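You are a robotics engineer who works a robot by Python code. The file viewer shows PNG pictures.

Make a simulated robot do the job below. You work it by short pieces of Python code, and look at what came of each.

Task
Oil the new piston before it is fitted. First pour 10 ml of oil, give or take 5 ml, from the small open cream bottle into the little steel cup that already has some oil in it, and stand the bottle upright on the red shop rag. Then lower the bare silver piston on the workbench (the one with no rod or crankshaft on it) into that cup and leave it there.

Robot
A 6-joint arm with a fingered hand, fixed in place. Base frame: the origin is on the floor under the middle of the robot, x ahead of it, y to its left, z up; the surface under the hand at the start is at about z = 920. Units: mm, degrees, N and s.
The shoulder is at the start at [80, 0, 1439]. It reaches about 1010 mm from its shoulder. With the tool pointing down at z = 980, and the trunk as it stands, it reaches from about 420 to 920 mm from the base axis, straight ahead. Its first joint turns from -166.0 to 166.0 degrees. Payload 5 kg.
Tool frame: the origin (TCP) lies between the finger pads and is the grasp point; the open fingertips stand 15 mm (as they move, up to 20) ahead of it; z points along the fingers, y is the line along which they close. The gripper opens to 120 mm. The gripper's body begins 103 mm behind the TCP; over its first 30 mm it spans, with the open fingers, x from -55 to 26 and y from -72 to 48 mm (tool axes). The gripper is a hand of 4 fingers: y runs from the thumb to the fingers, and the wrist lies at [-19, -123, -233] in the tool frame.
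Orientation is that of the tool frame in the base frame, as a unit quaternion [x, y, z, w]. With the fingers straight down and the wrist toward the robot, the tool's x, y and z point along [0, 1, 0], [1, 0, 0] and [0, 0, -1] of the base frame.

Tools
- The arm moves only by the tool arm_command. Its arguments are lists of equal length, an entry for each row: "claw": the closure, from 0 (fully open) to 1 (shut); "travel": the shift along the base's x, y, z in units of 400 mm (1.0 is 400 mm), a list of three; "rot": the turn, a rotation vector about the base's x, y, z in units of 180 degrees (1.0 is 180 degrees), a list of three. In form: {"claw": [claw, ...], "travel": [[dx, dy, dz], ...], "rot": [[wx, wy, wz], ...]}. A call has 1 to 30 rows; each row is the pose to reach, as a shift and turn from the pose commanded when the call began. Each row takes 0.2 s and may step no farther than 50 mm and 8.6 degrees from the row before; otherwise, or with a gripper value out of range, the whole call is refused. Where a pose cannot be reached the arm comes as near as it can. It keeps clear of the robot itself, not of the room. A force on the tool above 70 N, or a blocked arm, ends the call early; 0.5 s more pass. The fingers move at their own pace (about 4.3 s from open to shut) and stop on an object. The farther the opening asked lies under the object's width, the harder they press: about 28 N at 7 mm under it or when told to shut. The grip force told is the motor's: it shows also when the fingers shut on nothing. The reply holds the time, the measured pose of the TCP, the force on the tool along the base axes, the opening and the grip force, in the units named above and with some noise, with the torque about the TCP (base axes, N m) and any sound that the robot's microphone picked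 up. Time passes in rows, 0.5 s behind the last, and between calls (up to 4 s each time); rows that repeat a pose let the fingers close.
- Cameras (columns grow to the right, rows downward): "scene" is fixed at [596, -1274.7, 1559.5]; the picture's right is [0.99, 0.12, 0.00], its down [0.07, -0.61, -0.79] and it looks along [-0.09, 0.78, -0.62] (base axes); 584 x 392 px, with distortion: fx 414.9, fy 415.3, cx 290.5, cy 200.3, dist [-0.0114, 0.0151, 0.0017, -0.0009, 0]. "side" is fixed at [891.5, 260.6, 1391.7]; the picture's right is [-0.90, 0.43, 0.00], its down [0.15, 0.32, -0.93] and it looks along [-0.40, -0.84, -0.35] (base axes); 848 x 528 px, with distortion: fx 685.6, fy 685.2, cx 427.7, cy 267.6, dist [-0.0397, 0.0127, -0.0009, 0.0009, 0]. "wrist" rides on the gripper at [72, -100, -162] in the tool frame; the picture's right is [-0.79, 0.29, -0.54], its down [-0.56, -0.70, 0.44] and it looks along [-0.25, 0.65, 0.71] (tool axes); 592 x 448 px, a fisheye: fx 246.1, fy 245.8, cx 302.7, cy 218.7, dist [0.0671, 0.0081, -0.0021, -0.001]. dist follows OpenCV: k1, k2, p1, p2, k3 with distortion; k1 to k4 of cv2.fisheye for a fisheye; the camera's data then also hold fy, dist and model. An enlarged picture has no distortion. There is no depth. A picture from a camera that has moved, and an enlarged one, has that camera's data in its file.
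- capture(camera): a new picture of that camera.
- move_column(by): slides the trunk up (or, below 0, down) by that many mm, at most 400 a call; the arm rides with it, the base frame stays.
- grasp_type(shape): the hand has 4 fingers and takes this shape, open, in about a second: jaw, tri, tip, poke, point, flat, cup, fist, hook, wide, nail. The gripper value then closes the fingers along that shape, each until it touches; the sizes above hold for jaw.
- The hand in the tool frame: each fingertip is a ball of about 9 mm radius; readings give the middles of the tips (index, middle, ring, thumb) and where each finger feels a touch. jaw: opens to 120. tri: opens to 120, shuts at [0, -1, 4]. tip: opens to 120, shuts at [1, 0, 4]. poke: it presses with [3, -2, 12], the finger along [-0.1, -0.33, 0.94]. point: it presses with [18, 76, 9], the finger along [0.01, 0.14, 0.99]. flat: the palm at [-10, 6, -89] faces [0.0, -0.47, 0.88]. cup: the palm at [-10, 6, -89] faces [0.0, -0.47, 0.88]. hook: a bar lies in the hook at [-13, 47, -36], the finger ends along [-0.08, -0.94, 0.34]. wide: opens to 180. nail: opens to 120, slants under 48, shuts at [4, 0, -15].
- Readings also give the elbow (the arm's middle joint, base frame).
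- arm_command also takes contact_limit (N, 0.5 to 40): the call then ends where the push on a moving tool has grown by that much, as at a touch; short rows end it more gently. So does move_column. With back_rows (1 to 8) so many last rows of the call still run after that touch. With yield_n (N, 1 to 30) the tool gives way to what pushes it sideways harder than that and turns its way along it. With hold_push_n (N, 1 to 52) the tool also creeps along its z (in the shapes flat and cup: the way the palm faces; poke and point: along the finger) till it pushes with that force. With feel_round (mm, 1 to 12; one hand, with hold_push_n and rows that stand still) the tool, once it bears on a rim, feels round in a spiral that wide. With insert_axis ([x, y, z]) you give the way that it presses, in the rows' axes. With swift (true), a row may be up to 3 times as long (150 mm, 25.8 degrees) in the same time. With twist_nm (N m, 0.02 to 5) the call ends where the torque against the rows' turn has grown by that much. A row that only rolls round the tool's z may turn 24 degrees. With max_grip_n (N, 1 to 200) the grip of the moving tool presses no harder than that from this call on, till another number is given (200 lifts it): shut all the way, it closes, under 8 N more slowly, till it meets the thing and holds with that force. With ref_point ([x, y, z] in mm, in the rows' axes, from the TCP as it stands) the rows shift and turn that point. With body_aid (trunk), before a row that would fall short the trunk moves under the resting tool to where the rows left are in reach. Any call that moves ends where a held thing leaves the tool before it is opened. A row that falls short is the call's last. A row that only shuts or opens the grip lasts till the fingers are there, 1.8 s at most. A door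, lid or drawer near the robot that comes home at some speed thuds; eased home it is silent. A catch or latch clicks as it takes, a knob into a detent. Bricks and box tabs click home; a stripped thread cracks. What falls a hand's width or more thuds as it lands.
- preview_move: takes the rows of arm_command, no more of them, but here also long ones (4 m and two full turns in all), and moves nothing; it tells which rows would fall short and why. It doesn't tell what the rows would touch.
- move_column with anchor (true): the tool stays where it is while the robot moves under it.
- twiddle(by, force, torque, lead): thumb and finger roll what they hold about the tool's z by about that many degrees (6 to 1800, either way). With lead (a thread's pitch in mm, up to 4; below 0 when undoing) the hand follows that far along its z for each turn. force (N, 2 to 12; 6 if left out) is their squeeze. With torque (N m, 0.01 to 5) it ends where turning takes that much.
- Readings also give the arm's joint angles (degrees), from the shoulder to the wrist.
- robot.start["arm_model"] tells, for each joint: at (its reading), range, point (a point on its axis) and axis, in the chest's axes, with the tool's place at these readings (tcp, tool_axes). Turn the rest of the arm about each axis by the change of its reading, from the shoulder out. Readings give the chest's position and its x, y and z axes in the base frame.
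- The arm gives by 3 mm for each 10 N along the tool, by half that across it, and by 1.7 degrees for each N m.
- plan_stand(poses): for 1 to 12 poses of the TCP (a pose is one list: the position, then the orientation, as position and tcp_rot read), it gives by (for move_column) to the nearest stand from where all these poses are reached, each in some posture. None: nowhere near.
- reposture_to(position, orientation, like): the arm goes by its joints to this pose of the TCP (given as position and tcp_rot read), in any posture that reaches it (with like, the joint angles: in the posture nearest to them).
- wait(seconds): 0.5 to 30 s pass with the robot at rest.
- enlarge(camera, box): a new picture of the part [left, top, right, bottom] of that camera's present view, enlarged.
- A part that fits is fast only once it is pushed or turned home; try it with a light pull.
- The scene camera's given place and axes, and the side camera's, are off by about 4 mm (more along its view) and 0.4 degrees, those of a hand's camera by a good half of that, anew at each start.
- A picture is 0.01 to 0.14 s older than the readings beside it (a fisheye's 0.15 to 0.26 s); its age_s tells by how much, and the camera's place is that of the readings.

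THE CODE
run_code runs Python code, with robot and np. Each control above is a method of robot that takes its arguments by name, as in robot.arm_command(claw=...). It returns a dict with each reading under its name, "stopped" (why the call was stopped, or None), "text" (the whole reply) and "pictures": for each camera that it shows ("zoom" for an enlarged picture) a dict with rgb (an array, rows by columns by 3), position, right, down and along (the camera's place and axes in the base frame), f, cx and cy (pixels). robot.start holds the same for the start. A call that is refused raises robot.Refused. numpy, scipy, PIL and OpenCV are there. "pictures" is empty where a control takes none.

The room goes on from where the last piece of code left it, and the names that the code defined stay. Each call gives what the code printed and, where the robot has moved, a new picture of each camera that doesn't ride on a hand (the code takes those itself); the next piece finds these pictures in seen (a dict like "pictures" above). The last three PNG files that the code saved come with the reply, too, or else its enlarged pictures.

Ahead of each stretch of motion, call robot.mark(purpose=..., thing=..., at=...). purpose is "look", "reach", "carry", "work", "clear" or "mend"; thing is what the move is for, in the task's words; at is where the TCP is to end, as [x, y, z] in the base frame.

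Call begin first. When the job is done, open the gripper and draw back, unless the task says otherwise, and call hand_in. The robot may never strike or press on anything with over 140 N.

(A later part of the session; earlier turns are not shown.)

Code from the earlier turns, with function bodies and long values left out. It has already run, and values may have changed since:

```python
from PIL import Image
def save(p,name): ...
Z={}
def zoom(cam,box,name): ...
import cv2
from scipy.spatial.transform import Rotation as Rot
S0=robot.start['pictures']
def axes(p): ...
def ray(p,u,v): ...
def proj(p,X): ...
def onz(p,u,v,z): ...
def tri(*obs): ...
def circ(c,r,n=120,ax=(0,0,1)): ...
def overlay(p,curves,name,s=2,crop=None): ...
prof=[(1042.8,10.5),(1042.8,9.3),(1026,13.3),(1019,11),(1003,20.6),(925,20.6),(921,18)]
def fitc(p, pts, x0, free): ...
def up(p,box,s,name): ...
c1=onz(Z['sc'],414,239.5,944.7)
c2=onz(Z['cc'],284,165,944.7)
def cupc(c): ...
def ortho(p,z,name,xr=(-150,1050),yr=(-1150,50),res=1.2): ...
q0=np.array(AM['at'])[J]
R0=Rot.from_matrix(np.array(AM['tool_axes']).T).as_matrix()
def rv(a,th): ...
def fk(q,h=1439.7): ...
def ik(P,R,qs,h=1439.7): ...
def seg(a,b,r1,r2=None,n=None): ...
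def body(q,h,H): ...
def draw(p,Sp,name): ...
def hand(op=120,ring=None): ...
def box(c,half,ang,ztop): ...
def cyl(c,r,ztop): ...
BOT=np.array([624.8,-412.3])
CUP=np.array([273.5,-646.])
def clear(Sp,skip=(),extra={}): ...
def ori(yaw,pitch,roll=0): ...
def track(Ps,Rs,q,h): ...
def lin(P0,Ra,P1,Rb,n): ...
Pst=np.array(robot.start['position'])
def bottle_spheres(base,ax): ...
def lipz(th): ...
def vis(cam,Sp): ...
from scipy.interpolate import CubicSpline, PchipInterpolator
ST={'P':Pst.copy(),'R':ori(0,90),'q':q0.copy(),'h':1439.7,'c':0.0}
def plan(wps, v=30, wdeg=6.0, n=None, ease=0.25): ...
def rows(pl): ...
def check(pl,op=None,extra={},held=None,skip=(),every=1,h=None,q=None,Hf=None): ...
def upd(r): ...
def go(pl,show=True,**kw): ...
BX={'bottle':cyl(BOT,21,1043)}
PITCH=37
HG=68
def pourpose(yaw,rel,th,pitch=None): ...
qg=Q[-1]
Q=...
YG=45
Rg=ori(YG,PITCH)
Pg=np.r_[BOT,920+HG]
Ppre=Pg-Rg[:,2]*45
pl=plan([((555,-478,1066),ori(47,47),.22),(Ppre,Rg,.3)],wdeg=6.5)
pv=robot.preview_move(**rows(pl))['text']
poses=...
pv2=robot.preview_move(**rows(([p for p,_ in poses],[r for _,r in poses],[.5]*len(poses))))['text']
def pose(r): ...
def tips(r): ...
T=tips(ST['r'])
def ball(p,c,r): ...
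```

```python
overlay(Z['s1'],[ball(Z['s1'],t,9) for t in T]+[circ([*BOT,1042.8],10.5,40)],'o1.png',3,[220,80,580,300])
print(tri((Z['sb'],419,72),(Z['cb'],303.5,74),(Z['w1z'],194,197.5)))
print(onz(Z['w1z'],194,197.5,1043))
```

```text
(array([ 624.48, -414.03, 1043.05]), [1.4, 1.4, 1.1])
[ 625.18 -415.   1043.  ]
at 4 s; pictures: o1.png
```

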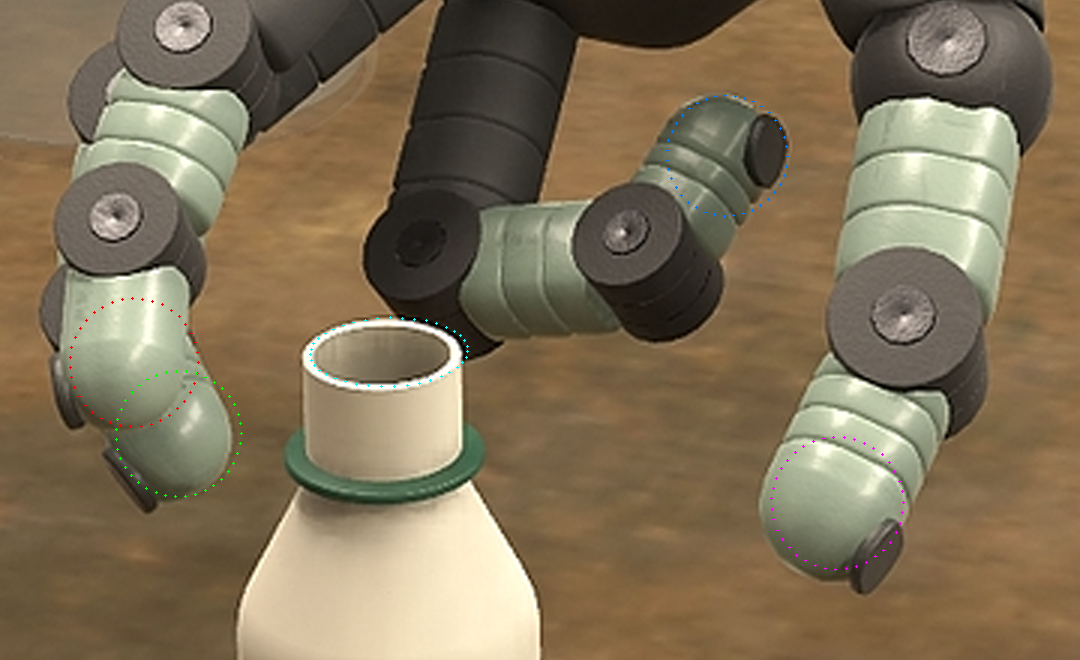

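```python
r=robot.wait(seconds=2);print(r['text']);F0=r
BOT=np.array([624.6,-413.]);HG=65
Pg=np.r_[BOT,920+HG]
robot.mark(purpose='reach',thing='small open cream bottle',at=Pg.tolist())
pl=plan([(Pg,Rg,.52)],n=6)
pl=(pl[0]+[Pg]*3,pl[1]+[Rg]*3,pl[2]+[.56,1,1])
r=go(pl,max_grip_n=14)
zoom('side',[320,300,470,440],'s2');zoom('wrist',[225,170,365,330],'w2z');zoom('scene',[300,135,385,205],'c2')
```

```text
time: 6.5
position: [598.9, -437.5, 1016.0]
tcp_rot: [0.828, 0.342, 0.41, -0.171]
contact_force: [-0.2, -1.0, 0.3]
mean force: [-0.08, 0.09, 0.07]
ft_torque: [-0.01, 0.0, 0.01]
opening: 85.6
grasp_force: 0.0
shape: tri
fingertips: [[10.6, 50.9, 4.7], [-12.5, 51.4, 4.1], [-33.4, -8.4, -64.4], [0.1, -51.7, 3.9]]
joint angles: [59.1, 28.8, 0.0, 74.4, 53.2, -72.1, 2.5]
elbow: [198.9, -198.1, 1102.5]
trunk travel left (down, up): [-719.0, 121.0]
chest position: [0.2, -0.6, 1439.7]
chest axes: [[1.0, 0.0, 0.0], [0.0, 1.0, 0.0002], [0.0, -0.0002, 1.0]]
time: 10.1
position: [622.6, -412.6, 984.3]
tcp_rot: [0.828, 0.342, 0.41, -0.171]
contact_force: [-0.5, 0.4, -0.4]
mean force: [-0.04, 0.17, 0.2]
ft_torque: [0.0, 0.0, 0.01]
opening: 34.6
grasp_force: 13.9
shape: tri
fingertips: [[11.2, 24.6, 5.4], [-11.2, 25.5, 4.1], [-32.8, -6.6, -73.0], [0.4, -27.6, 2.8]]
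touch: [[9.9, 18.2, 3.5], [-10.2, 19.5, 5.7], -, [0.1, -20.2, 2.8]]
joint angles: [55.8, 27.2, 0.0, 71.9, 53.1, -66.9, 1.1]
elbow: [204.2, -182.7, 1094.6]
joints allow a turn about the tool's z of: [110.0, -50.0]
trunk travel left (down, up): [-719.0, 121.0]
chest position: [0.2, -0.5, 1439.7]
chest axes: [[1.0, 0.0, 0.0], [0.0, 1.0, 0.0001], [0.0, -0.0001, 1.0]]
cmd [ 624.6 -413.   985. ]
s2 (527, 848, 3) {'position': array([ 891.5,  260.6, 1391.7]), 'right': array([-0.9 ,  0.43,  0.  ]), 'down': array([ 0.15,  0.32, -0.93]), 'along': array([-0.4 , -0.84, -0.35]), 'f': 2564.3, 'cx': 547.1, 'cy': -121.2, 'age_s': 0.041}
w2z (592, 592, 3) {'position': array([ 491.8, -402.7, 1140.1]), 'right': array([-0.44, -0.85, -0.3 ]), 'down': array([-0.48,  0.51, -0.71]), 'along': array([ 0.76, -0.17, -0.63]), 'f': 847.6, 'cx': 325.8, 'cy': 174.1, 'age_s': 0.189}
c2 (391, 584, 3) {'position': array([  596. , -1274.7,  1559.5]), 'right': array([0.99, 0.12, 0.  ]), 'down': array([ 0.07, -0.61, -0.79]), 'along': array([-0.09,  0.78, -0.62]), 'f': 2316.6, 'cx': 0.9, 'cy': 365.1, 'age_s': 0.029}
at 10 s; pictures: scene, side, s2.png, w2z.png, c2.png
```

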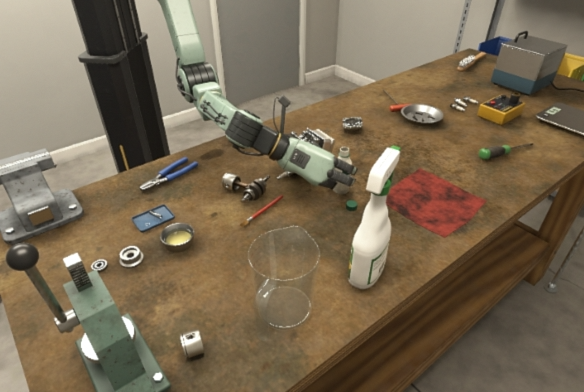

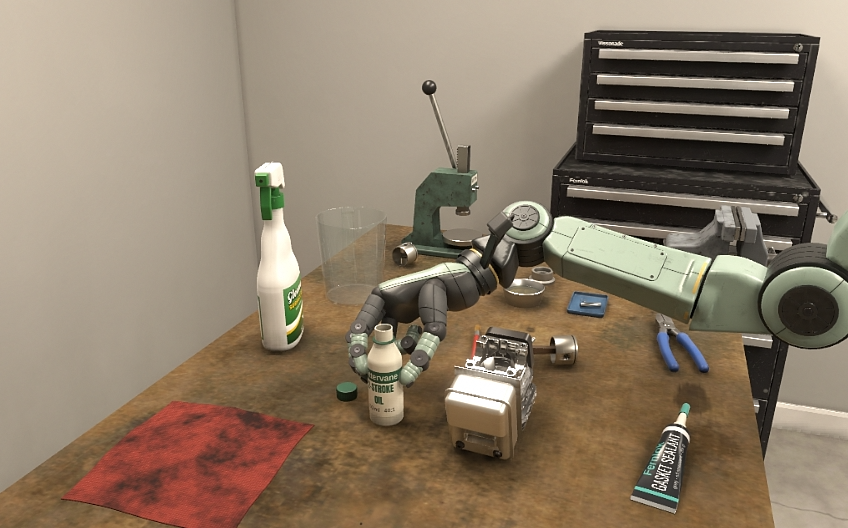

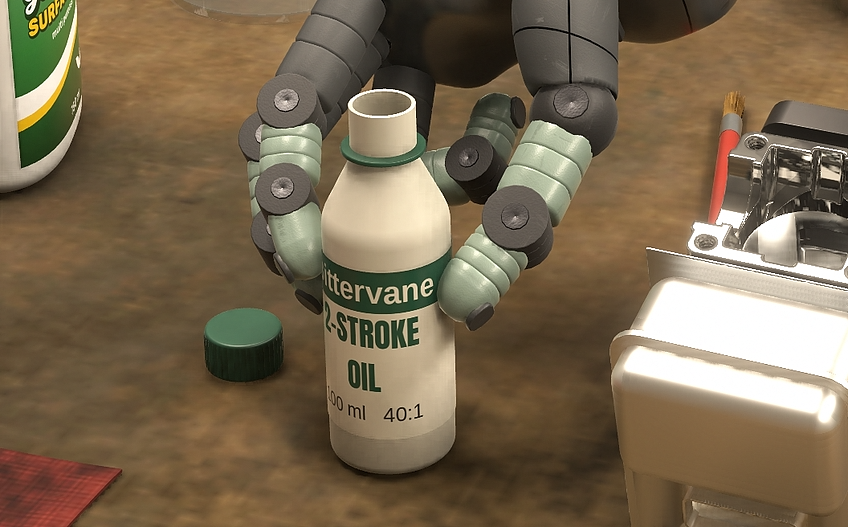

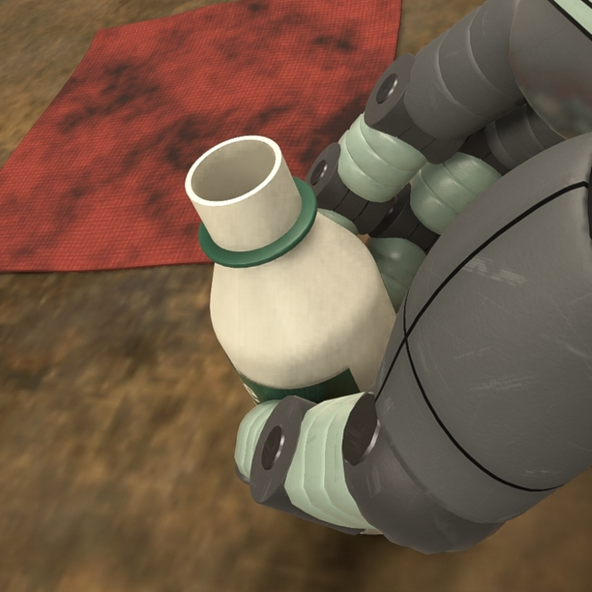

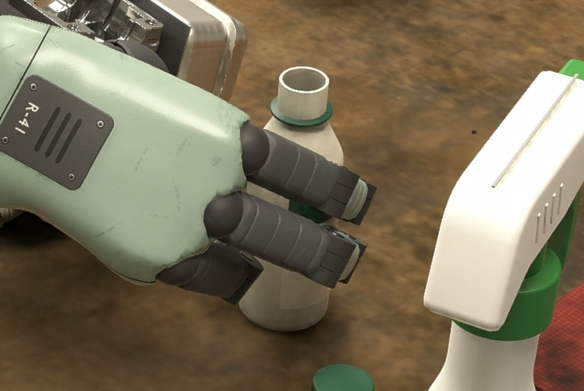

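```python
mouth,_=tri((Z['s2'],382,103),(Z['c2'],303.5,80));print(mouth,_)
Pm,Rm=pose(ST['r'])
bT=Rm.T@(np.r_[BOT,920]-Pm);aT=Rm.T@np.array([0,0,1.]);print(bT,aT)
HELD=bottle_spheres(bT,aT)
zz=np.arange(1.5,123,.5);rr=np.interp(zz,[1.5,5,82,86,102,105,123],[17,19.3,19.3,18.5,10,9.3,9.3])
def cap(th):
    t=np.radians(th);x0=9.3-(123-zz)/np.tan(t)  # liquid where x>x0
    u=np.clip(x0/rr,-1,1);return np.sum(rr**2*(np.arccos(u)-u*np.sqrt(1-u*u)))*.5/1000
print([(t,round(cap(t),1)) for t in(1,30,45,55,60,65,68,70,72,74,76,78,80,82,84,86,88,90,95,100)])
YP,REL=-25,6
def pp(th,dz=0,off=(0,0)):
    a=np.radians(YP+REL);d=np.array([np.cos(a),np.sin(a),0]);T=rv(np.cross([0,0,1],d),th)
    R=T@ori(YP,PITCH);ax=R@aT
    lip=np.r_[CUP+off,lipz(th)+dz]-d*np.interp(th,[0,50,110],[25,6,4])
    dd=-(np.array([0,0,1.])-ax*ax[2]);dd=dd/np.linalg.norm(dd) if th>10 else T@d
    base=lip-dd*10.5-ax*123
    return base-R@bT,R
P35,R35=pp(35);print(P35,pp(0)[0],pp(60)[0],pp(80)[0])
pl=plan([(Pg+[-4,-8,45],Rg,1),((540,-505,1060),ori(30,PITCH),1),((370,-590,1056),ori(-5,PITCH+6),1),(P35,R35,1)],v=30,wdeg=5)
check(pl,op=36,held=HELD)
print(robot.preview_move(**rows(pl))['text'])
```

```text
[ 624.33 -412.88 1042.92] [1.0, 1.0]
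[-50.49   1.87  39.82] [ 0.8  -0.   -0.61]
[(1, np.float64(114.7)), (30, np.float64(113.3)), (45, np.float64(112.2)), (55, np.float64(110.5)), (60, np.float64(108.1)), (65, np.float64(104.3)), (68, np.float64(100.9)), (70, np.float64(98.1)), (72, np.float64(94.5)), (74, np.float64(90.0)), (76, np.float64(84.1)), (78, np.float64(76.5)), (80, np.float64(67.7)), (82, np.float64(58.4)), (84, np.float64(48.8)), (86, np.float64(39.3)), (88, np.float64(30.1)), (90, np.float64(21.5)), (95, np.float64(4.9)), (100, np.float64(0.5))]
[ 222.4  -626.74 1007.31] [ 239.79 -632.68 1026.29] [ 215.25 -624.25  984.33] [ 212.75 -623.38  977.84]
0 [ 625. -413.  988.] [ 56.  27.  72.  53. -67.   1.] 0.0 step 3 0.0 (24, 'cap') (56, 'studs') (-3, 'table')
1 [ 624. -414.  995.] [ 56.  28.  73.  53. -68.   2.] 0.0 step 8 0.0 (30, 'cap') (61, 'studs') (5, 'table')
2 [ 624. -415. 1008.] [ 56.  28.  74.  52. -69.   4.] 0.0 step 13 0.0 (39, 'cap') (69, 'studs') (17, 'table')
3 [ 622. -418. 1023.] [ 56.  28.  76.  52. -71.   5.] 0.0 step 15 0.0 (50, 'engine') (79, 'studs') (32, 'table')
4 [ 619. -424. 1033.] [ 57.  29.  77.  52. -72.   6.] 0.0 step 12 0.1 (53, 'engine') (88, 'studs') (43, 'table')
5 [ 609. -437. 1043.] [ 58.  29.  78.  51. -73.   7.] 0.0 step 19 1.6 (57, 'engine') (99, 'studs') (52, 'table')
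6 [ 589. -459. 1051.] [ 60.  29.  80.  50. -73.  10.] 0.0 step 31 3.6 (62, 'engine') (115, 'studs') (61, 'table')
7 [ 565. -483. 1058.] [ 63.  28.  83.  49. -72.  12.] 0.0 step 35 4.7 (70, 'engine') (117, 'table') (67, 'table')
8 [ 542. -504. 1060.] [ 65.  27.  85.  47. -71.  15.] 0.0 step 31 4.6 (80, 'engine') (114, 'table') (69, 'table')
9 [ 520. -519. 1060.] [ 67.  25.  88.  45. -71.  17.] 0.0 step 26 4.4 (89, 'studs') (110, 'table') (69, 'table')
10 [ 497. -533. 1060.] [ 69.  24.  91.  42. -70.  21.] 0.0 step 27 5.0 (92, 'studs') (107, 'table') (69, 'table')
11 [ 474. -546. 1059.] [ 70.  22.  94.  39. -69.  24.] 0.0 step 27 5.3 (92, 'crank') (105, 'table') (63, 'crank')
12 [ 449. -558. 1059.] [ 72.  20.  97.  35. -68.  28.] 0.0 step 27 5.4 (90, 'crank') (104, 'table') (61, 'crank')
13 [ 425. -569. 1058.] [ 73.  19.  99.  31. -67.  32.] 0.0 step 26 5.3 (90, 'crank') (104, 'table') (64, 'crank')
14 [ 402. -579. 1057.] [ 74.  18. 102.  27. -67.  35.] 0.0 step 26 4.9 (93, 'crank') (104, 'table') (67, 'table')
15 [ 379. -587. 1056.] [ 75.  17. 103.  23. -67.  37.] 0.0 step 24 4.3 (88, 'cup') (105, 'table') (66, 'table')
16 [ 357. -594. 1055.] [ 76.  16. 105.  20. -68.  39.] 0.0 step 23 3.7 (76, 'cup') (106, 'table') (62, 'cup')
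17 [ 336. -601. 1052.] [ 77.  16. 106.  17. -69.  40.] 0.0 step 23 4.0 (69, 'cup') (108, 'table') (46, 'cup')
18 [ 315. -607. 1046.] [ 77.  16. 106.  12. -71.  41.] 0.0 step 23 4.4 (65, 'cup') (109, 'table') (33, 'cup')
19 [ 294. -613. 1040.] [ 77.  17. 106.   8. -73.  42.] 0.0 step 22 4.9 (61, 'cup') (110, 'table') (25, 'cup')
20 [ 275. -618. 1032.] [ 77.  17. 106.   3. -75.  42.] 0.0 step 22 5.1 (55, 'cup') (110, 'table') (19, 'cup')
21 [ 258. -621. 1025.] [ 77.  18. 105.  -2. -76.  42.] 0.0 step 18 4.5 (53, 'cup') (111, 'table') (14, 'cup')
22 [ 245. -624. 1019.] [ 77.  18. 104.  -5. -78.  42.] 0.0 step 15 3.8 (55, 'cup') (111, 'table') (15, 'cup')
23 [ 235. -625. 1014.] [ 77.  19. 104.  -8. -79.  41.] 0.0 step 11 3.0 (56, 'cup') (111, 'table') (15, 'tray')
24 [ 228. -626. 1010.] [ 76.  19. 103. -10. -79.  41.] 0.0 step 8 2.2 (53, 'tray') (110, 'table') (12, 'tray')
25 [ 224. -627. 1008.] [ 76.  19. 103. -11. -79.  41.] 0.0 step 5 1.3 (52, 'tray') (110, 'table') (10, 'tray')
26 [ 222. -627. 1007.] [ 76.  19. 103. -12. -80.  41.] 0.0 step 2 0.4 (52, 'tray') (110, 'table') (10, 'tray')
every row is in reach
fingertips at the last pose, as now bent (base frame): [[223.0, -654.0, 1009.0], [203.0, -647.0, 1003.0], [177.0, -595.0, 1067.0], [234.0, -602.0, 1004.0]]
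at 10 s; pictures: scene, side
```

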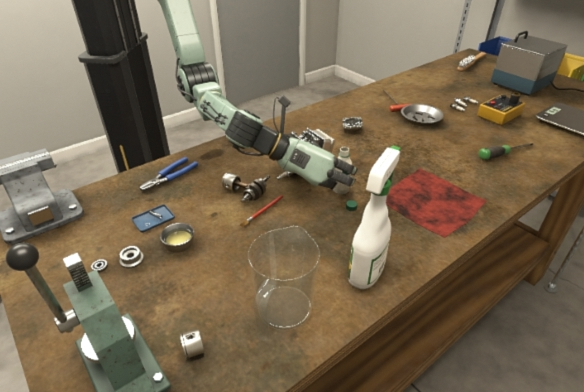

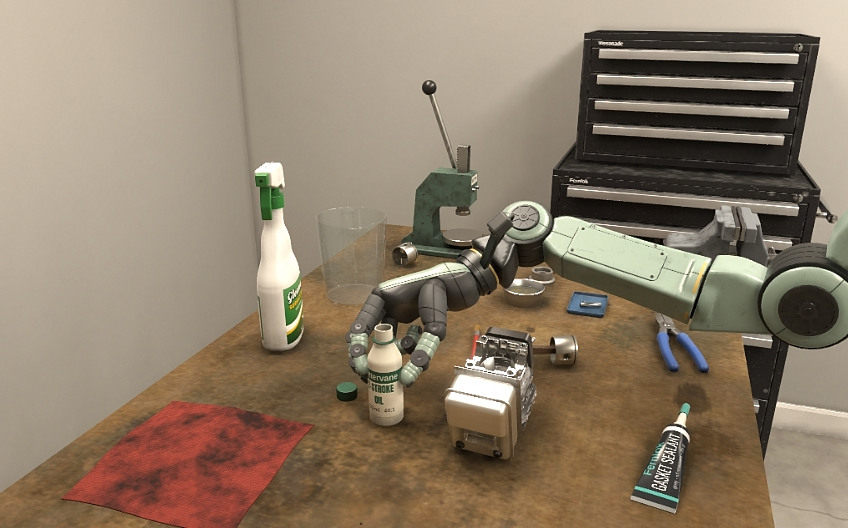

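```python
_lz=PchipInterpolator([0,30,50,60,70,80,90,110],[1085,1064,1033,1014,995,978,972,970])
def lipz(th): return float(_lz(th))
P40,R40=pp(40)
pl=plan([(Pg+[-4,-8,45],Rg,1),((540,-505,1060),ori(30,PITCH),1),((370,-590,1058),ori(-5,PITCH+6),1),(P40,R40,1)],v=30,wdeg=5)
print(len(pl[0]));check(pl,op=36,held=HELD,every=3)
robot.mark(purpose='carry',thing='small open cream bottle',at=P40.tolist())
r=go(pl)
r=robot.wait(seconds=2);print(r['text']);upd(r)
zoom('side',[470,190,620,320],'s3');zoom('scene',[110,150,210,260],'c3');zoom('wrist',[225,170,365,330],'w3z')
```

```text
28
0 [ 625. -413.  987.] [ 56.  27.  72.  53. -67.   1.] 0.0 step 2 0.0 (24, 'cap') (56, 'studs') (-3, 'table')
3 [ 622. -418. 1022.] [ 56.  28.  76.  52. -71.   5.] 0.0 step 15 0.0 (49, 'engine') (78, 'studs') (31, 'table')
6 [ 592. -456. 1051.] [ 60.  29.  80.  50. -73.   9.] 0.0 step 29 3.4 (62, 'engine') (113, 'studs') (60, 'table')
9 [ 522. -517. 1060.] [ 67.  25.  88.  45. -71.  17.] 0.0 step 27 4.4 (89, 'engine') (110, 'table') (69, 'table')
12 [ 450. -558. 1059.] [ 72.  20.  97.  35. -68.  28.] 0.0 step 28 5.5 (90, 'crank') (104, 'table') (61, 'crank')
15 [ 380. -587. 1058.] [ 75.  17. 103.  23. -68.  37.] 0.0 step 24 4.2 (90, 'cup') (105, 'table') (68, 'table')
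18 [ 319. -606. 1051.] [ 77.  17. 106.  13. -72.  41.] 0.0 step 21 4.2 (70, 'cup') (110, 'table') (39, 'cup')
21 [ 264. -620. 1033.] [ 77.  19. 106.  -2. -78.  42.] 0.0 step 18 5.1 (60, 'cup') (112, 'table') (22, 'cup')
24 [ 231. -625. 1018.] [ 75.  20. 103. -12. -82.  40.] 0.0 step 9 3.0 (61, 'cup') (111, 'table') (21, 'tray')
27 [ 221. -626. 1013.] [ 75.  21. 102. -16. -83.  39.] 0.0 step 1 0.4 (57, 'vise') (111, 'table') (18, 'tray')
time: 16.1
position: [219.8, -626.6, 1013.6]
tcp_rot: [0.973, -0.199, 0.103, 0.057]
contact_force: [-0.6, 0.1, 0.1]
ft_torque: [-0.04, -0.01, 0.01]
opening: 34.6
grasp_force: 14.0
shape: tri
fingertips: [[11.2, 24.6, 5.4], [-11.2, 25.5, 4.1], [-33.3, -5.8, -77.4], [0.4, -27.6, 2.8]]
touch: [[10.2, 17.6, 3.1], [-10.2, 18.7, 6.2], -, [0.0, -20.5, 2.9]]
joint angles: [74.7, 21.3, 0.0, 102.0, -15.8, -83.3, 39.0]
elbow: [130.9, -177.3, 1073.0]
joints allow a turn about the tool's z of: [60.0, -170.0]
trunk travel left (down, up): [-719.0, 121.0]
chest position: [0.1, -0.6, 1439.7]
chest axes: [[1.0, 0.0, 0.0], [0.0, 1.0, 0.0002], [0.0, -0.0002, 1.0]]
cmd [ 220.92 -626.23 1012.54]
time: 18.1
position: [219.9, -626.6, 1013.5]
tcp_rot: [0.973, -0.199, 0.103, 0.057]
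contact_force: [-0.2, 0.3, -0.8]
mean force: [0.01, 0.13, -0.7]
ft_torque: [-0.03, 0.0, 0.0]
opening: 34.6
grasp_force: 13.8
shape: tri
fingertips: [[11.2, 24.6, 5.4], [-11.2, 25.5, 4.1], [-33.3, -5.8, -77.4], [0.4, -27.6, 2.8]]
touch: [[10.1, 17.5, 2.9], [-10.2, 18.9, 6.3], -, [0.3, -20.7, 3.5]]
joint angles: [74.7, 21.3, 0.0, 102.0, -15.8, -83.3, 39.0]
elbow: [130.9, -177.3, 1073.0]
trunk travel left (down, up): [-719.0, 121.0]
chest position: [0.1, -0.6, 1439.7]
chest axes: [[1.0, 0.0, 0.0], [0.0, 1.0, 0.0002], [0.0, -0.0002, 1.0]]
s3 (527, 848, 3) {'position': array([ 891.5,  260.6, 1391.7]), 'right': array([-0.9 ,  0.43,  0.  ]), 'down': array([ 0.15,  0.32, -0.93]), 'along': array([-0.4 , -0.84, -0.35]), 'f': 2768.3, 'cx': -50.7, 'cy': 314.1, 'age_s': 0.053}
c3 (391, 584, 3) {'position': array([  596. , -1274.7,  1559.5]), 'right': array([0.99, 0.12, 0.  ]), 'down': array([ 0.07, -0.61, -0.79]), 'along': array([-0.09,  0.78, -0.62]), 'f': 1475.3, 'cx': 756.1, 'cy': 179.4, 'age_s': 0.042}
w3z (592, 592, 3) {'position': array([ 295.4, -537.4, 1181.2]), 'right': array([-0.92,  0.12,  0.37]), 'down': array([-0.14,  0.78, -0.6 ]), 'along': array([-0.36, -0.61, -0.71]), 'f': 847.6, 'cx': 325.8, 'cy': 174.1, 'age_s': 0.201}
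at 18 s; pictures: scene, side, s3.png, c3.png, w3z.png
```

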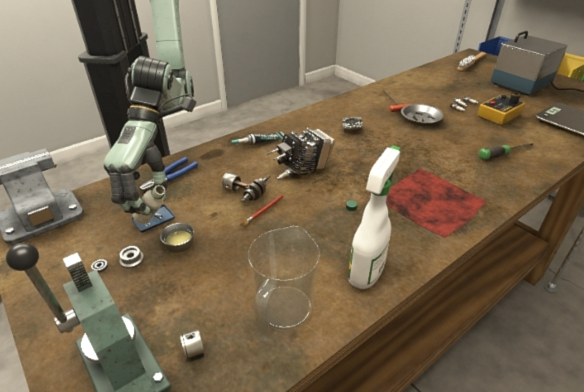

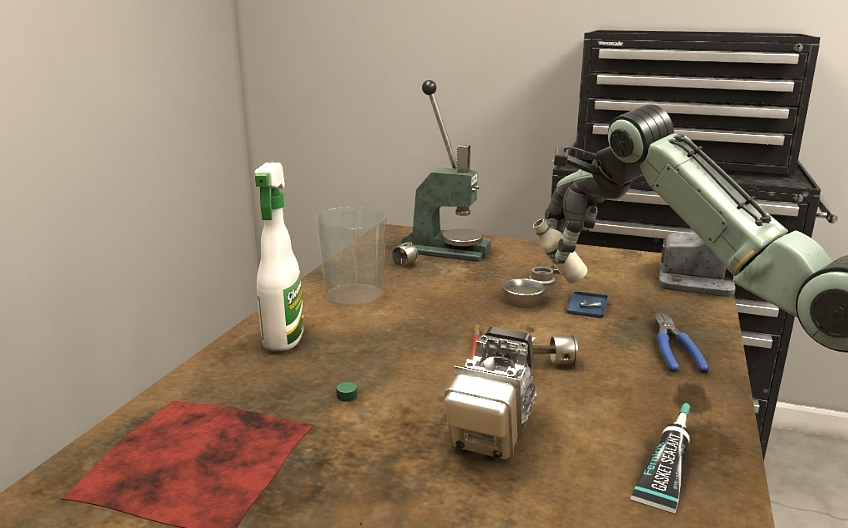

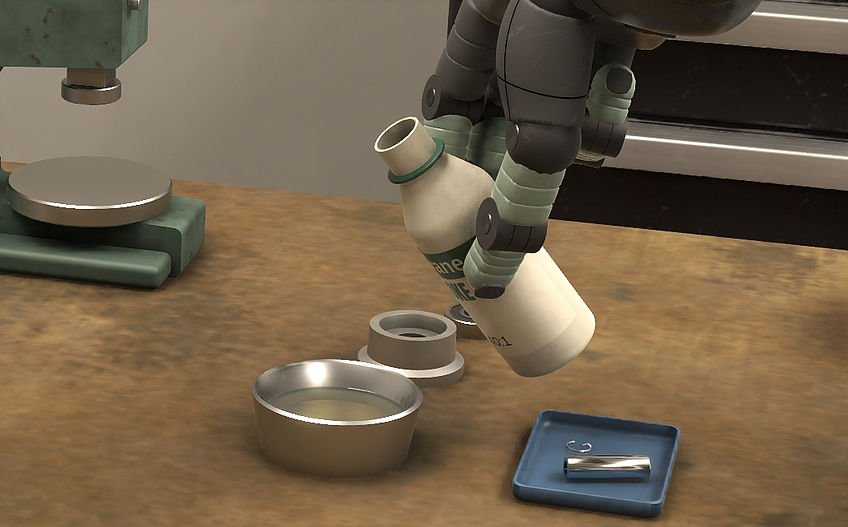

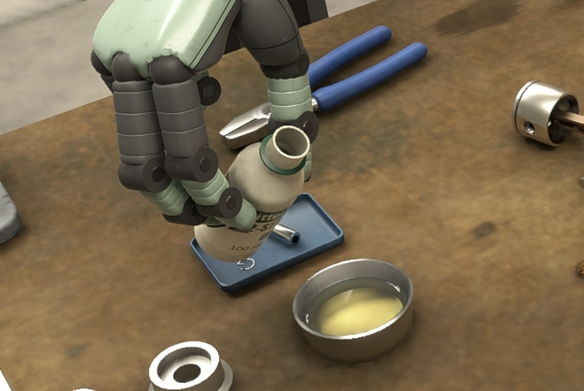

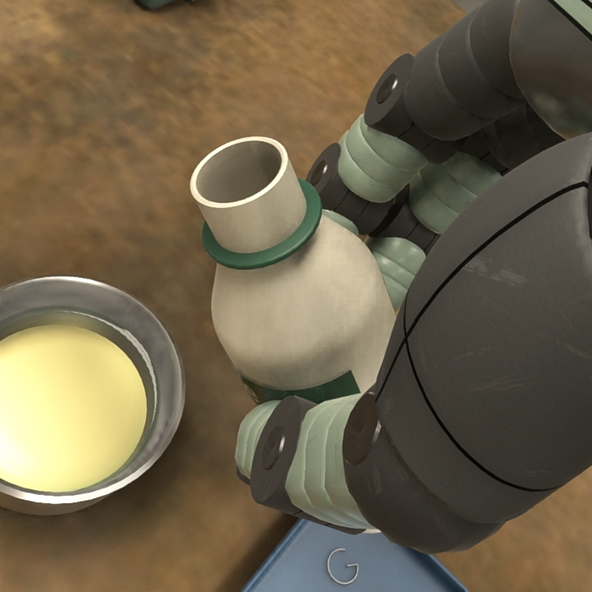

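```python
from scipy.ndimage import map_coordinates, gaussian_filter1d
Pm,Rm=pose(ST['r'])
print('mouth pred',Pm+Rm@(bT+aT*123),'seen',tri((Z['s3'],396,134),(Z['c3'],290.5,141.5)))
ZS=np.arange(929,943.01,.05)
def strip(p,c,span=35):
    dd=c[:2]-p['position'][:2];a=np.arctan2(dd[1],dd[0])+np.radians(np.linspace(-span,span,71))
    r=33.7-(944.7-ZS)*.18
    X=np.stack([c[0]+np.outer(r,np.cos(a)),c[1]+np.outer(r,np.sin(a)),np.outer(ZS,np.ones(len(a)))],-1)
    uv=proj(p,X.reshape(-1,3));im=np.asarray(p['rgb']).astype(float)
    return np.stack([map_coordinates(im[...,k],[uv[:,1],uv[:,0]],order=1) for k in range(3)],-1).reshape(len(ZS),len(a),3)
def level(p,c):
    s=strip(p,c);g=gaussian_filter1d(np.median((s[...,1]-s[...,0])/(s[...,1]+s[...,0]),axis=1),4)
    l=gaussian_filter1d(np.median(np.gradient(np.log(s[...,0]+5),axis=0),axis=1),4)
    return round(float(ZS[np.argmax(g)]),2),round(float(ZS[np.argmax(l[:-15])]),2)
BS=[480,255,568,310];BC=[146,200,210,255]
pS=zoom('side',BS,'sc1');pC=zoom('scene',BC,'cc1')
for p,c in((Z['sc'],c1),(Z['s3'],c1),(pS,c1),(Z['cc'],c2),(Z['c3'],c2),(pC,c2)): print(level(p,c))
Image.fromarray(cv2.resize(np.hstack([strip(pS,c1)[::-1],strip(pC,c2)[::-1]]).astype('uint8'),None,fx=5,fy=1.5)).save('o1.png')
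```

```text
mouth pred [ 255.79 -640.55 1057.86] seen (array([ 255.16, -640.42, 1058.48]), [0.9, 0.9])
sc1 (527, 848, 3) {'position': array([ 891.5,  260.6, 1391.7]), 'right': array([-0.9 ,  0.43,  0.  ]), 'down': array([ 0.15,  0.32, -0.93]), 'along': array([-0.4 , -0.84, -0.35]), 'f': 6548.9, 'cx': -497.0, 'cy': 120.6, 'age_s': 0.053}
cc1 (391, 584, 3) {'position': array([  596. , -1274.7,  1559.5]), 'right': array([0.99, 0.12, 0.  ]), 'down': array([ 0.07, -0.61, -0.79]), 'along': array([-0.09,  0.78, -0.62]), 'f': 2950.6, 'cx': 1091.9, 'cy': 2.9, 'age_s': 0.042}
(933.5, 934.0)
(933.45, 934.05)
(933.5, 933.95)
(933.2, 933.95)
(933.3, 934.25)
(933.3, 934.05)
at 18 s; pictures: sc1.png, cc1.png, o1.png
```

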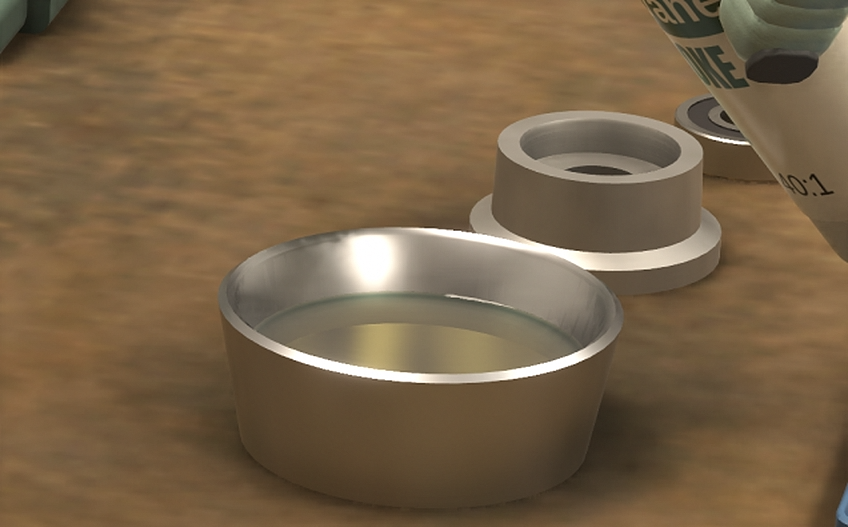

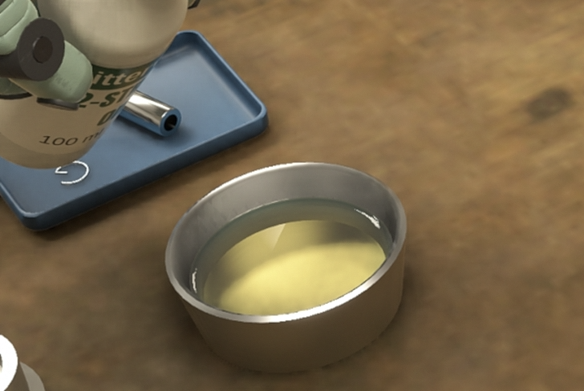

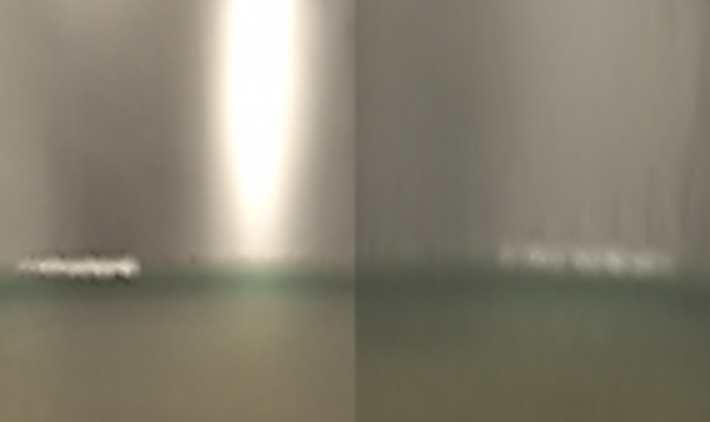

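```python
def vol(z,z0):
    r=33.7-(944.7-(z+z0)/2)*.18;return np.pi*r*r*(z-z0)/1000
BS=[478,240,590,310];BC=[132,190,228,254]
LAST={}
def gauge(both=False):
    r=robot.enlarge(camera='side',box=BS);p=list(r['pictures'].values())[0];LAST['s']=p
    a=level(p,c1);out=[vol(a[0],933.5),vol(a[1],934.0)]
    if both:
        r=robot.enlarge(camera='scene',box=BC);p=list(r['pictures'].values())[0];LAST['c']=p
        a=level(p,c2);out+=[vol(a[0],933.3),vol(a[1],934.05)]
    return np.array(out)
TH=[40.]
def tilt(to,n,smooth=True):
    u=np.arange(1,n+1)/n
    if smooth:u=(1-np.cos(np.pi*u))/2
    ps=[pp(t) for t in TH[0]+(to-TH[0])*u]
    r=go(([p for p,_ in ps],[R for _,R in ps],[1]*n),show=False);TH[0]=to
    assert not r['stopped'],r['text']
    return r
def back():
    ths=TH[0]-np.array([4,9,14,18,20.]);ps=[pp(t) for t in ths]
    r=go(([p for p,_ in ps],[R for _,R in ps],[1]*len(ps)),show=False);TH[0]=ths[-1];print('tipped back',r['time'])
robot.mark(purpose='work',thing='pour oil from the bottle into the little steel cup',at=pp(80)[0].tolist())
r=tilt(70,10);g=gauge(True);print(r['time'],TH,g)
while TH[0]<78 and np.median(g)<.8:
    r=tilt(TH[0]+1,2,False);g=gauge(True);print(r['time'],TH,g)
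if np.median(g)>=.8:
    for i in range(6):
        if np.median(g)>8.3: back();break
        r=robot.wait(seconds=.5);g0=g;g=gauge(True);print(r['time'],TH,g)
        if np.median(g)-np.median(g0)<.2 and np.median(g)<8.3:break
save(LAST['s'],'o1.png');save(LAST['c'],'o2.png');zoom('wrist',[200,170,340,310],'w4z')
```

```text
20.2 [70] [0.32 0.16 0.16 0.32]
20.7 [71] [0.32 0.16 0.16 0.32]
21.5 [72] [0.32 0.16 0.31 0.32]
22.1 [73] [0.32 0.16 0.31 0.32]
23.1 [74] [0.32 0.16 0.16 0.32]
23.9 [75] [0.32 0.16 0.16 0.32]
24.4 [76] [0.32 0.16 0.16 0.32]
25.1 [77] [0.32 0.16 0.47 0.32]
26.2 [78] [0.47 0.16 0.16 0.48]
w4z (592, 592, 3) {'position': array([ 375.6, -566.3, 1085.6]), 'right': array([-0.53, -0.02,  0.85]), 'down': array([-0.42,  0.88, -0.24]), 'along': array([-0.74, -0.48, -0.47]), 'f': 962.5, 'cx': 438.7, 'cy': 202.0, 'age_s': 0.185}
at 27 s; pictures: scene, side, o1.png, o2.png, w4z.png
```

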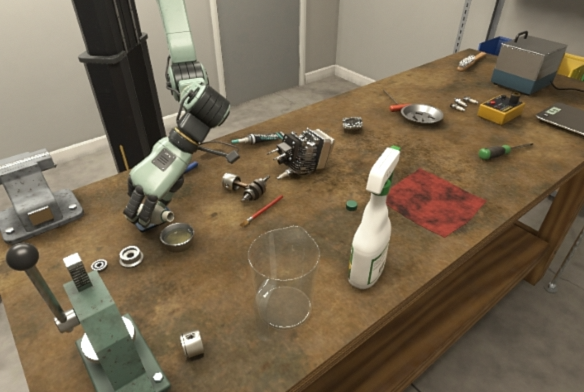

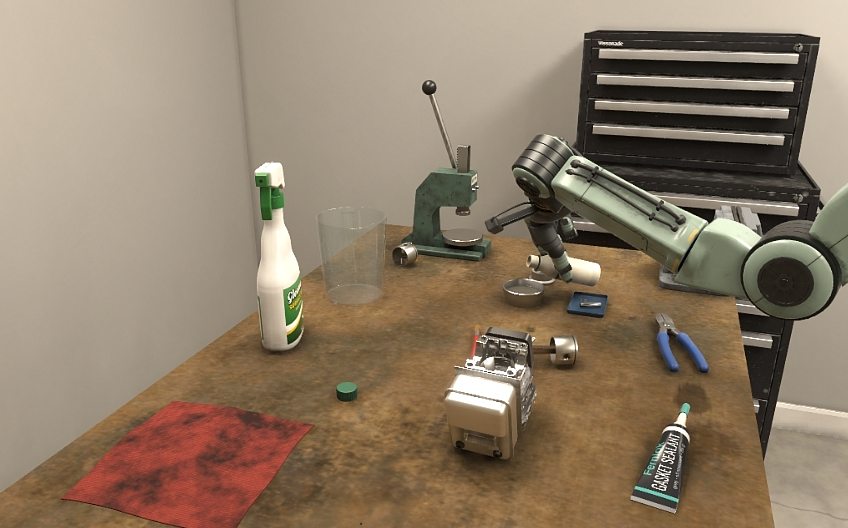

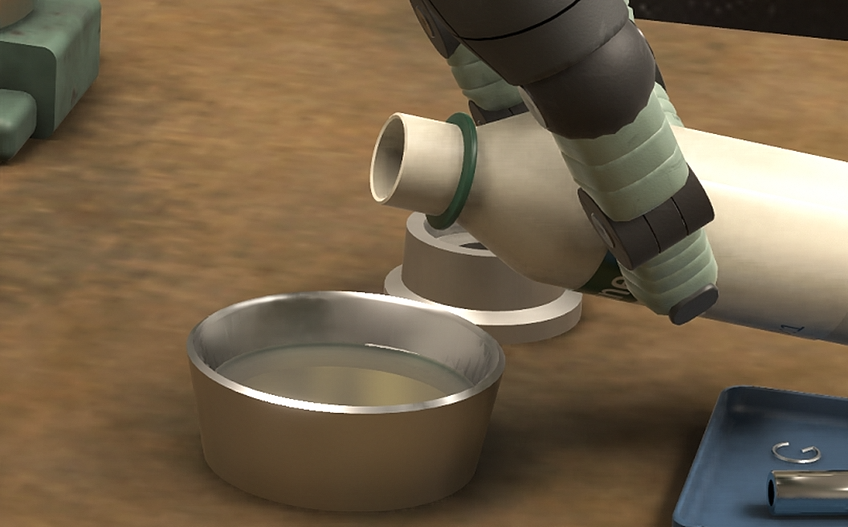

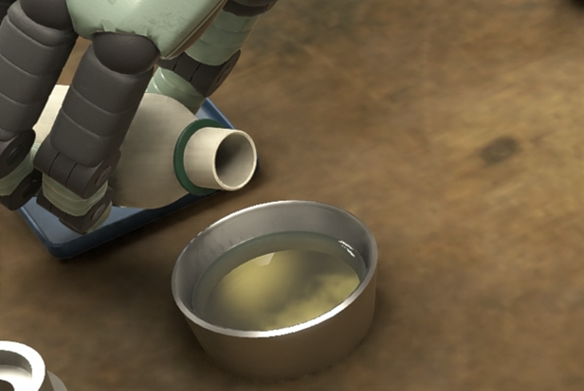

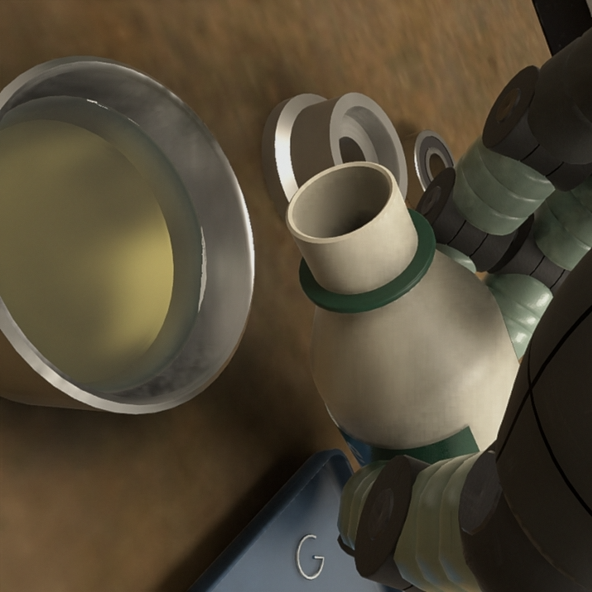

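```python
Pm,Rm=pose(ST['r'])
mm=tri((LAST['s'],387,158),(LAST['c'],236,160));print('mouth pred',Pm+Rm@(bT+aT*123),'seen',mm)
assert np.linalg.norm(mm[0][:2]-CUP)<10
g=gauge(True)
while TH[0]<88 and np.median(g)<.8:
    r=tilt(TH[0]+1,2,False);g=gauge(True);print(r['time'],TH,g)
if np.median(g)>=.8:
    for i in range(10):
        if np.median(g)>8.6: back();break
        r=robot.wait(seconds=.5);g0=g;g=gauge(True);print(r['time'],TH,g)
        if np.median(g)-np.median(g0)<.2 and np.median(g)<8.6:break
save(LAST['s'],'o1.png');save(LAST['c'],'o2.png')
```

```text
mouth pred [ 267.52 -643.3   990.79] seen (array([ 267.25, -643.05,  992.25]), [0.8, 0.8])
28.1 [79] [0.32 0.16 0.31 0.48]
29.3 [80] [0.32 0.16 0.31 0.48]
30.3 [81] [0.32 0.16 0.31 0.48]
31.5 [82] [0.32 0.16 0.16 0.48]
32.9 [83] [0.32 0.16 0.31 0.48]
34.3 [84] [0.32 0.16 0.47 0.48]
35.7 [85] [0.32 0.16 0.31 0.48]
37.0 [86] [0.16 0.16 0.47 0.48]
38.1 [87] [0.32 0.16 0.63 0.48]
39.5 [88] [0.32 0.16 0.16 0.48]
at 40 s; pictures: scene, side, o1.png, o2.png
```

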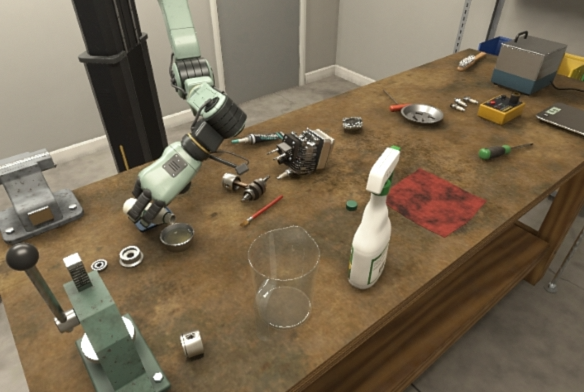

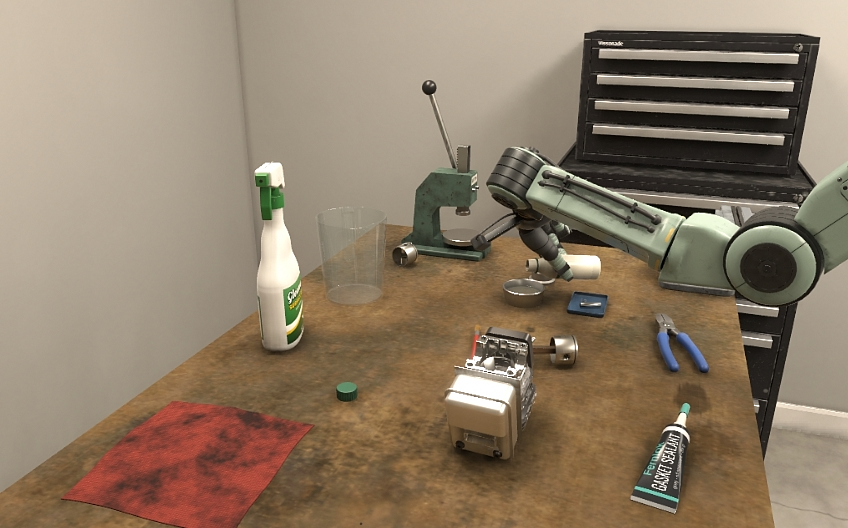

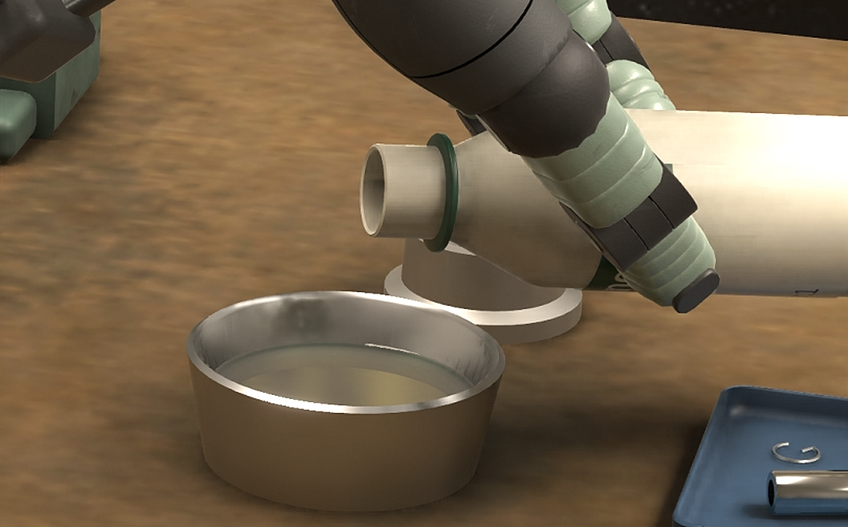

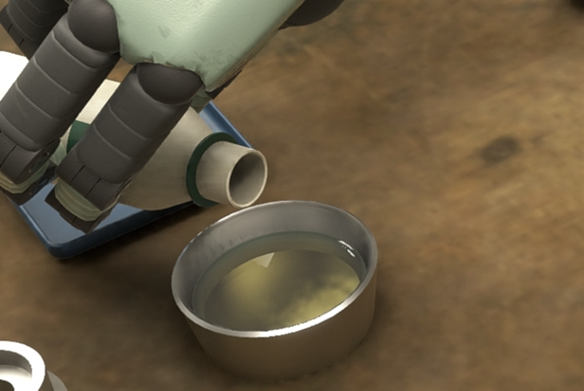

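```python
print(ST['r']['text'])
zoom('wrist',[250,195,310,255],'w5z');zoom('scene',[155,205,190,230],'c5')
Pm,Rm=pose(ST['r']);ax=Rm@aT;b=Pm+Rm@bT;print('tilt',np.degrees(np.arccos(ax[2])))
p=robot.enlarge(camera='side',box=[510,240,610,300]);p=list(p['pictures'].values())[0]
overlay(p,[circ(b+ax*(z-920),r_,50,ax) for z,r_ in prof],'o1.png',1)
ps=[pp(t) for t in(92,96,100,105,110,115)];pl=([p for p,_ in ps],[R for _,R in ps],[1]*6)
check(pl,op=36,held=HELD);print(robot.preview_move(**rows(pl))['text'])
```

```text
time: 39.5
position: [213.9, -624.3, 982.2]
tcp_rot: [0.936, -0.174, -0.305, -0.001]
contact_force: [-0.8, -0.1, -0.7]
ft_torque: [-0.01, 0.01, 0.0]
opening: 34.2
grasp_force: 14.0
shape: tri
fingertips: [[10.9, 24.4, 4.5], [-10.7, 24.8, 3.7], [-33.0, -4.6, -77.9], [0.3, -27.8, 3.0]]
touch: [[9.9, 17.4, 4.0], [-10.1, 19.1, 6.2], -, [0.1, -21.5, 3.1]]
joint angles: [60.9, 34.7, 0.0, 69.1, -53.5, -92.4, 29.8]
elbow: [207.2, -229.7, 1127.1]
joints allow a turn about the tool's z of: [40.0, -120.0]
trunk travel left (down, up): [-719.0, 121.0]
chest position: [0.1, -0.7, 1439.7]
chest axes: [[1.0, 0.0, 0.0], [0.0, 1.0, 0.0003], [0.0, -0.0003, 1.0]]
w5z (592, 592, 3) {'position': array([ 393.6, -571.4, 1062.2]), 'right': array([-0.38, -0.07,  0.92]), 'down': array([-0.44,  0.89, -0.12]), 'along': array([-0.81, -0.45, -0.37]), 'f': 2208.4, 'cx': 503.6, 'cy': 237.7, 'age_s': 0.19}
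c5 (391, 584, 3) {'position': array([  596. , -1274.7,  1559.5]), 'right': array([0.99, 0.12, 0.  ]), 'down': array([ 0.07, -0.61, -0.79]), 'along': array([-0.09,  0.78, -0.62]), 'f': 6433.3, 'cx': 2121.6, 'cy': -70.1, 'age_s': 0.031}
tilt 87.86430748301647
0 [ 215. -624.  985.] [ 60.  36.  65. -56. -93.  29.] 0.0 step 3 4.0 (35, 'cup') (106, 'studs') (17, 'cup')
1 [ 216. -624.  988.] [ 59.  38.  61. -59. -94.  29.] 0.0 step 4 4.0 (37, 'cup') (100, 'studs') (19, 'cup')
2 [ 217. -625.  992.] [ 59.  40.  57. -62. -94.  29.] 0.0 step 4 4.0 (39, 'cup') (95, 'studs') (21, 'cup')
3 [ 219. -626.  996.] [ 58.  42.  50. -65. -95.  29.] 0.0 step 5 5.0 (42, 'cup') (89, 'studs') (24, 'cup')
4 [ 222. -626. 1001.] [ 57.  46.  42. -68. -95.  30.] 0.0 step 5 5.0 (45, 'cup') (86, 'studs') (25, 'cup')
5 [ 224. -627. 1005.] [ 56.  50.  32. -71. -95.  33.] 0.0 step 5 5.0 (48, 'cup') (86, 'studs') (25, 'cup')
every row is in reach
fingertips at the last pose, as now bent (base frame): [[218.0, -651.0, 996.0], [209.0, -648.0, 1016.0], [279.0, -632.0, 1071.0], [230.0, -600.0, 1002.0]]
at 40 s; pictures: scene, side, w5z.png, c5.png, o1.png
```

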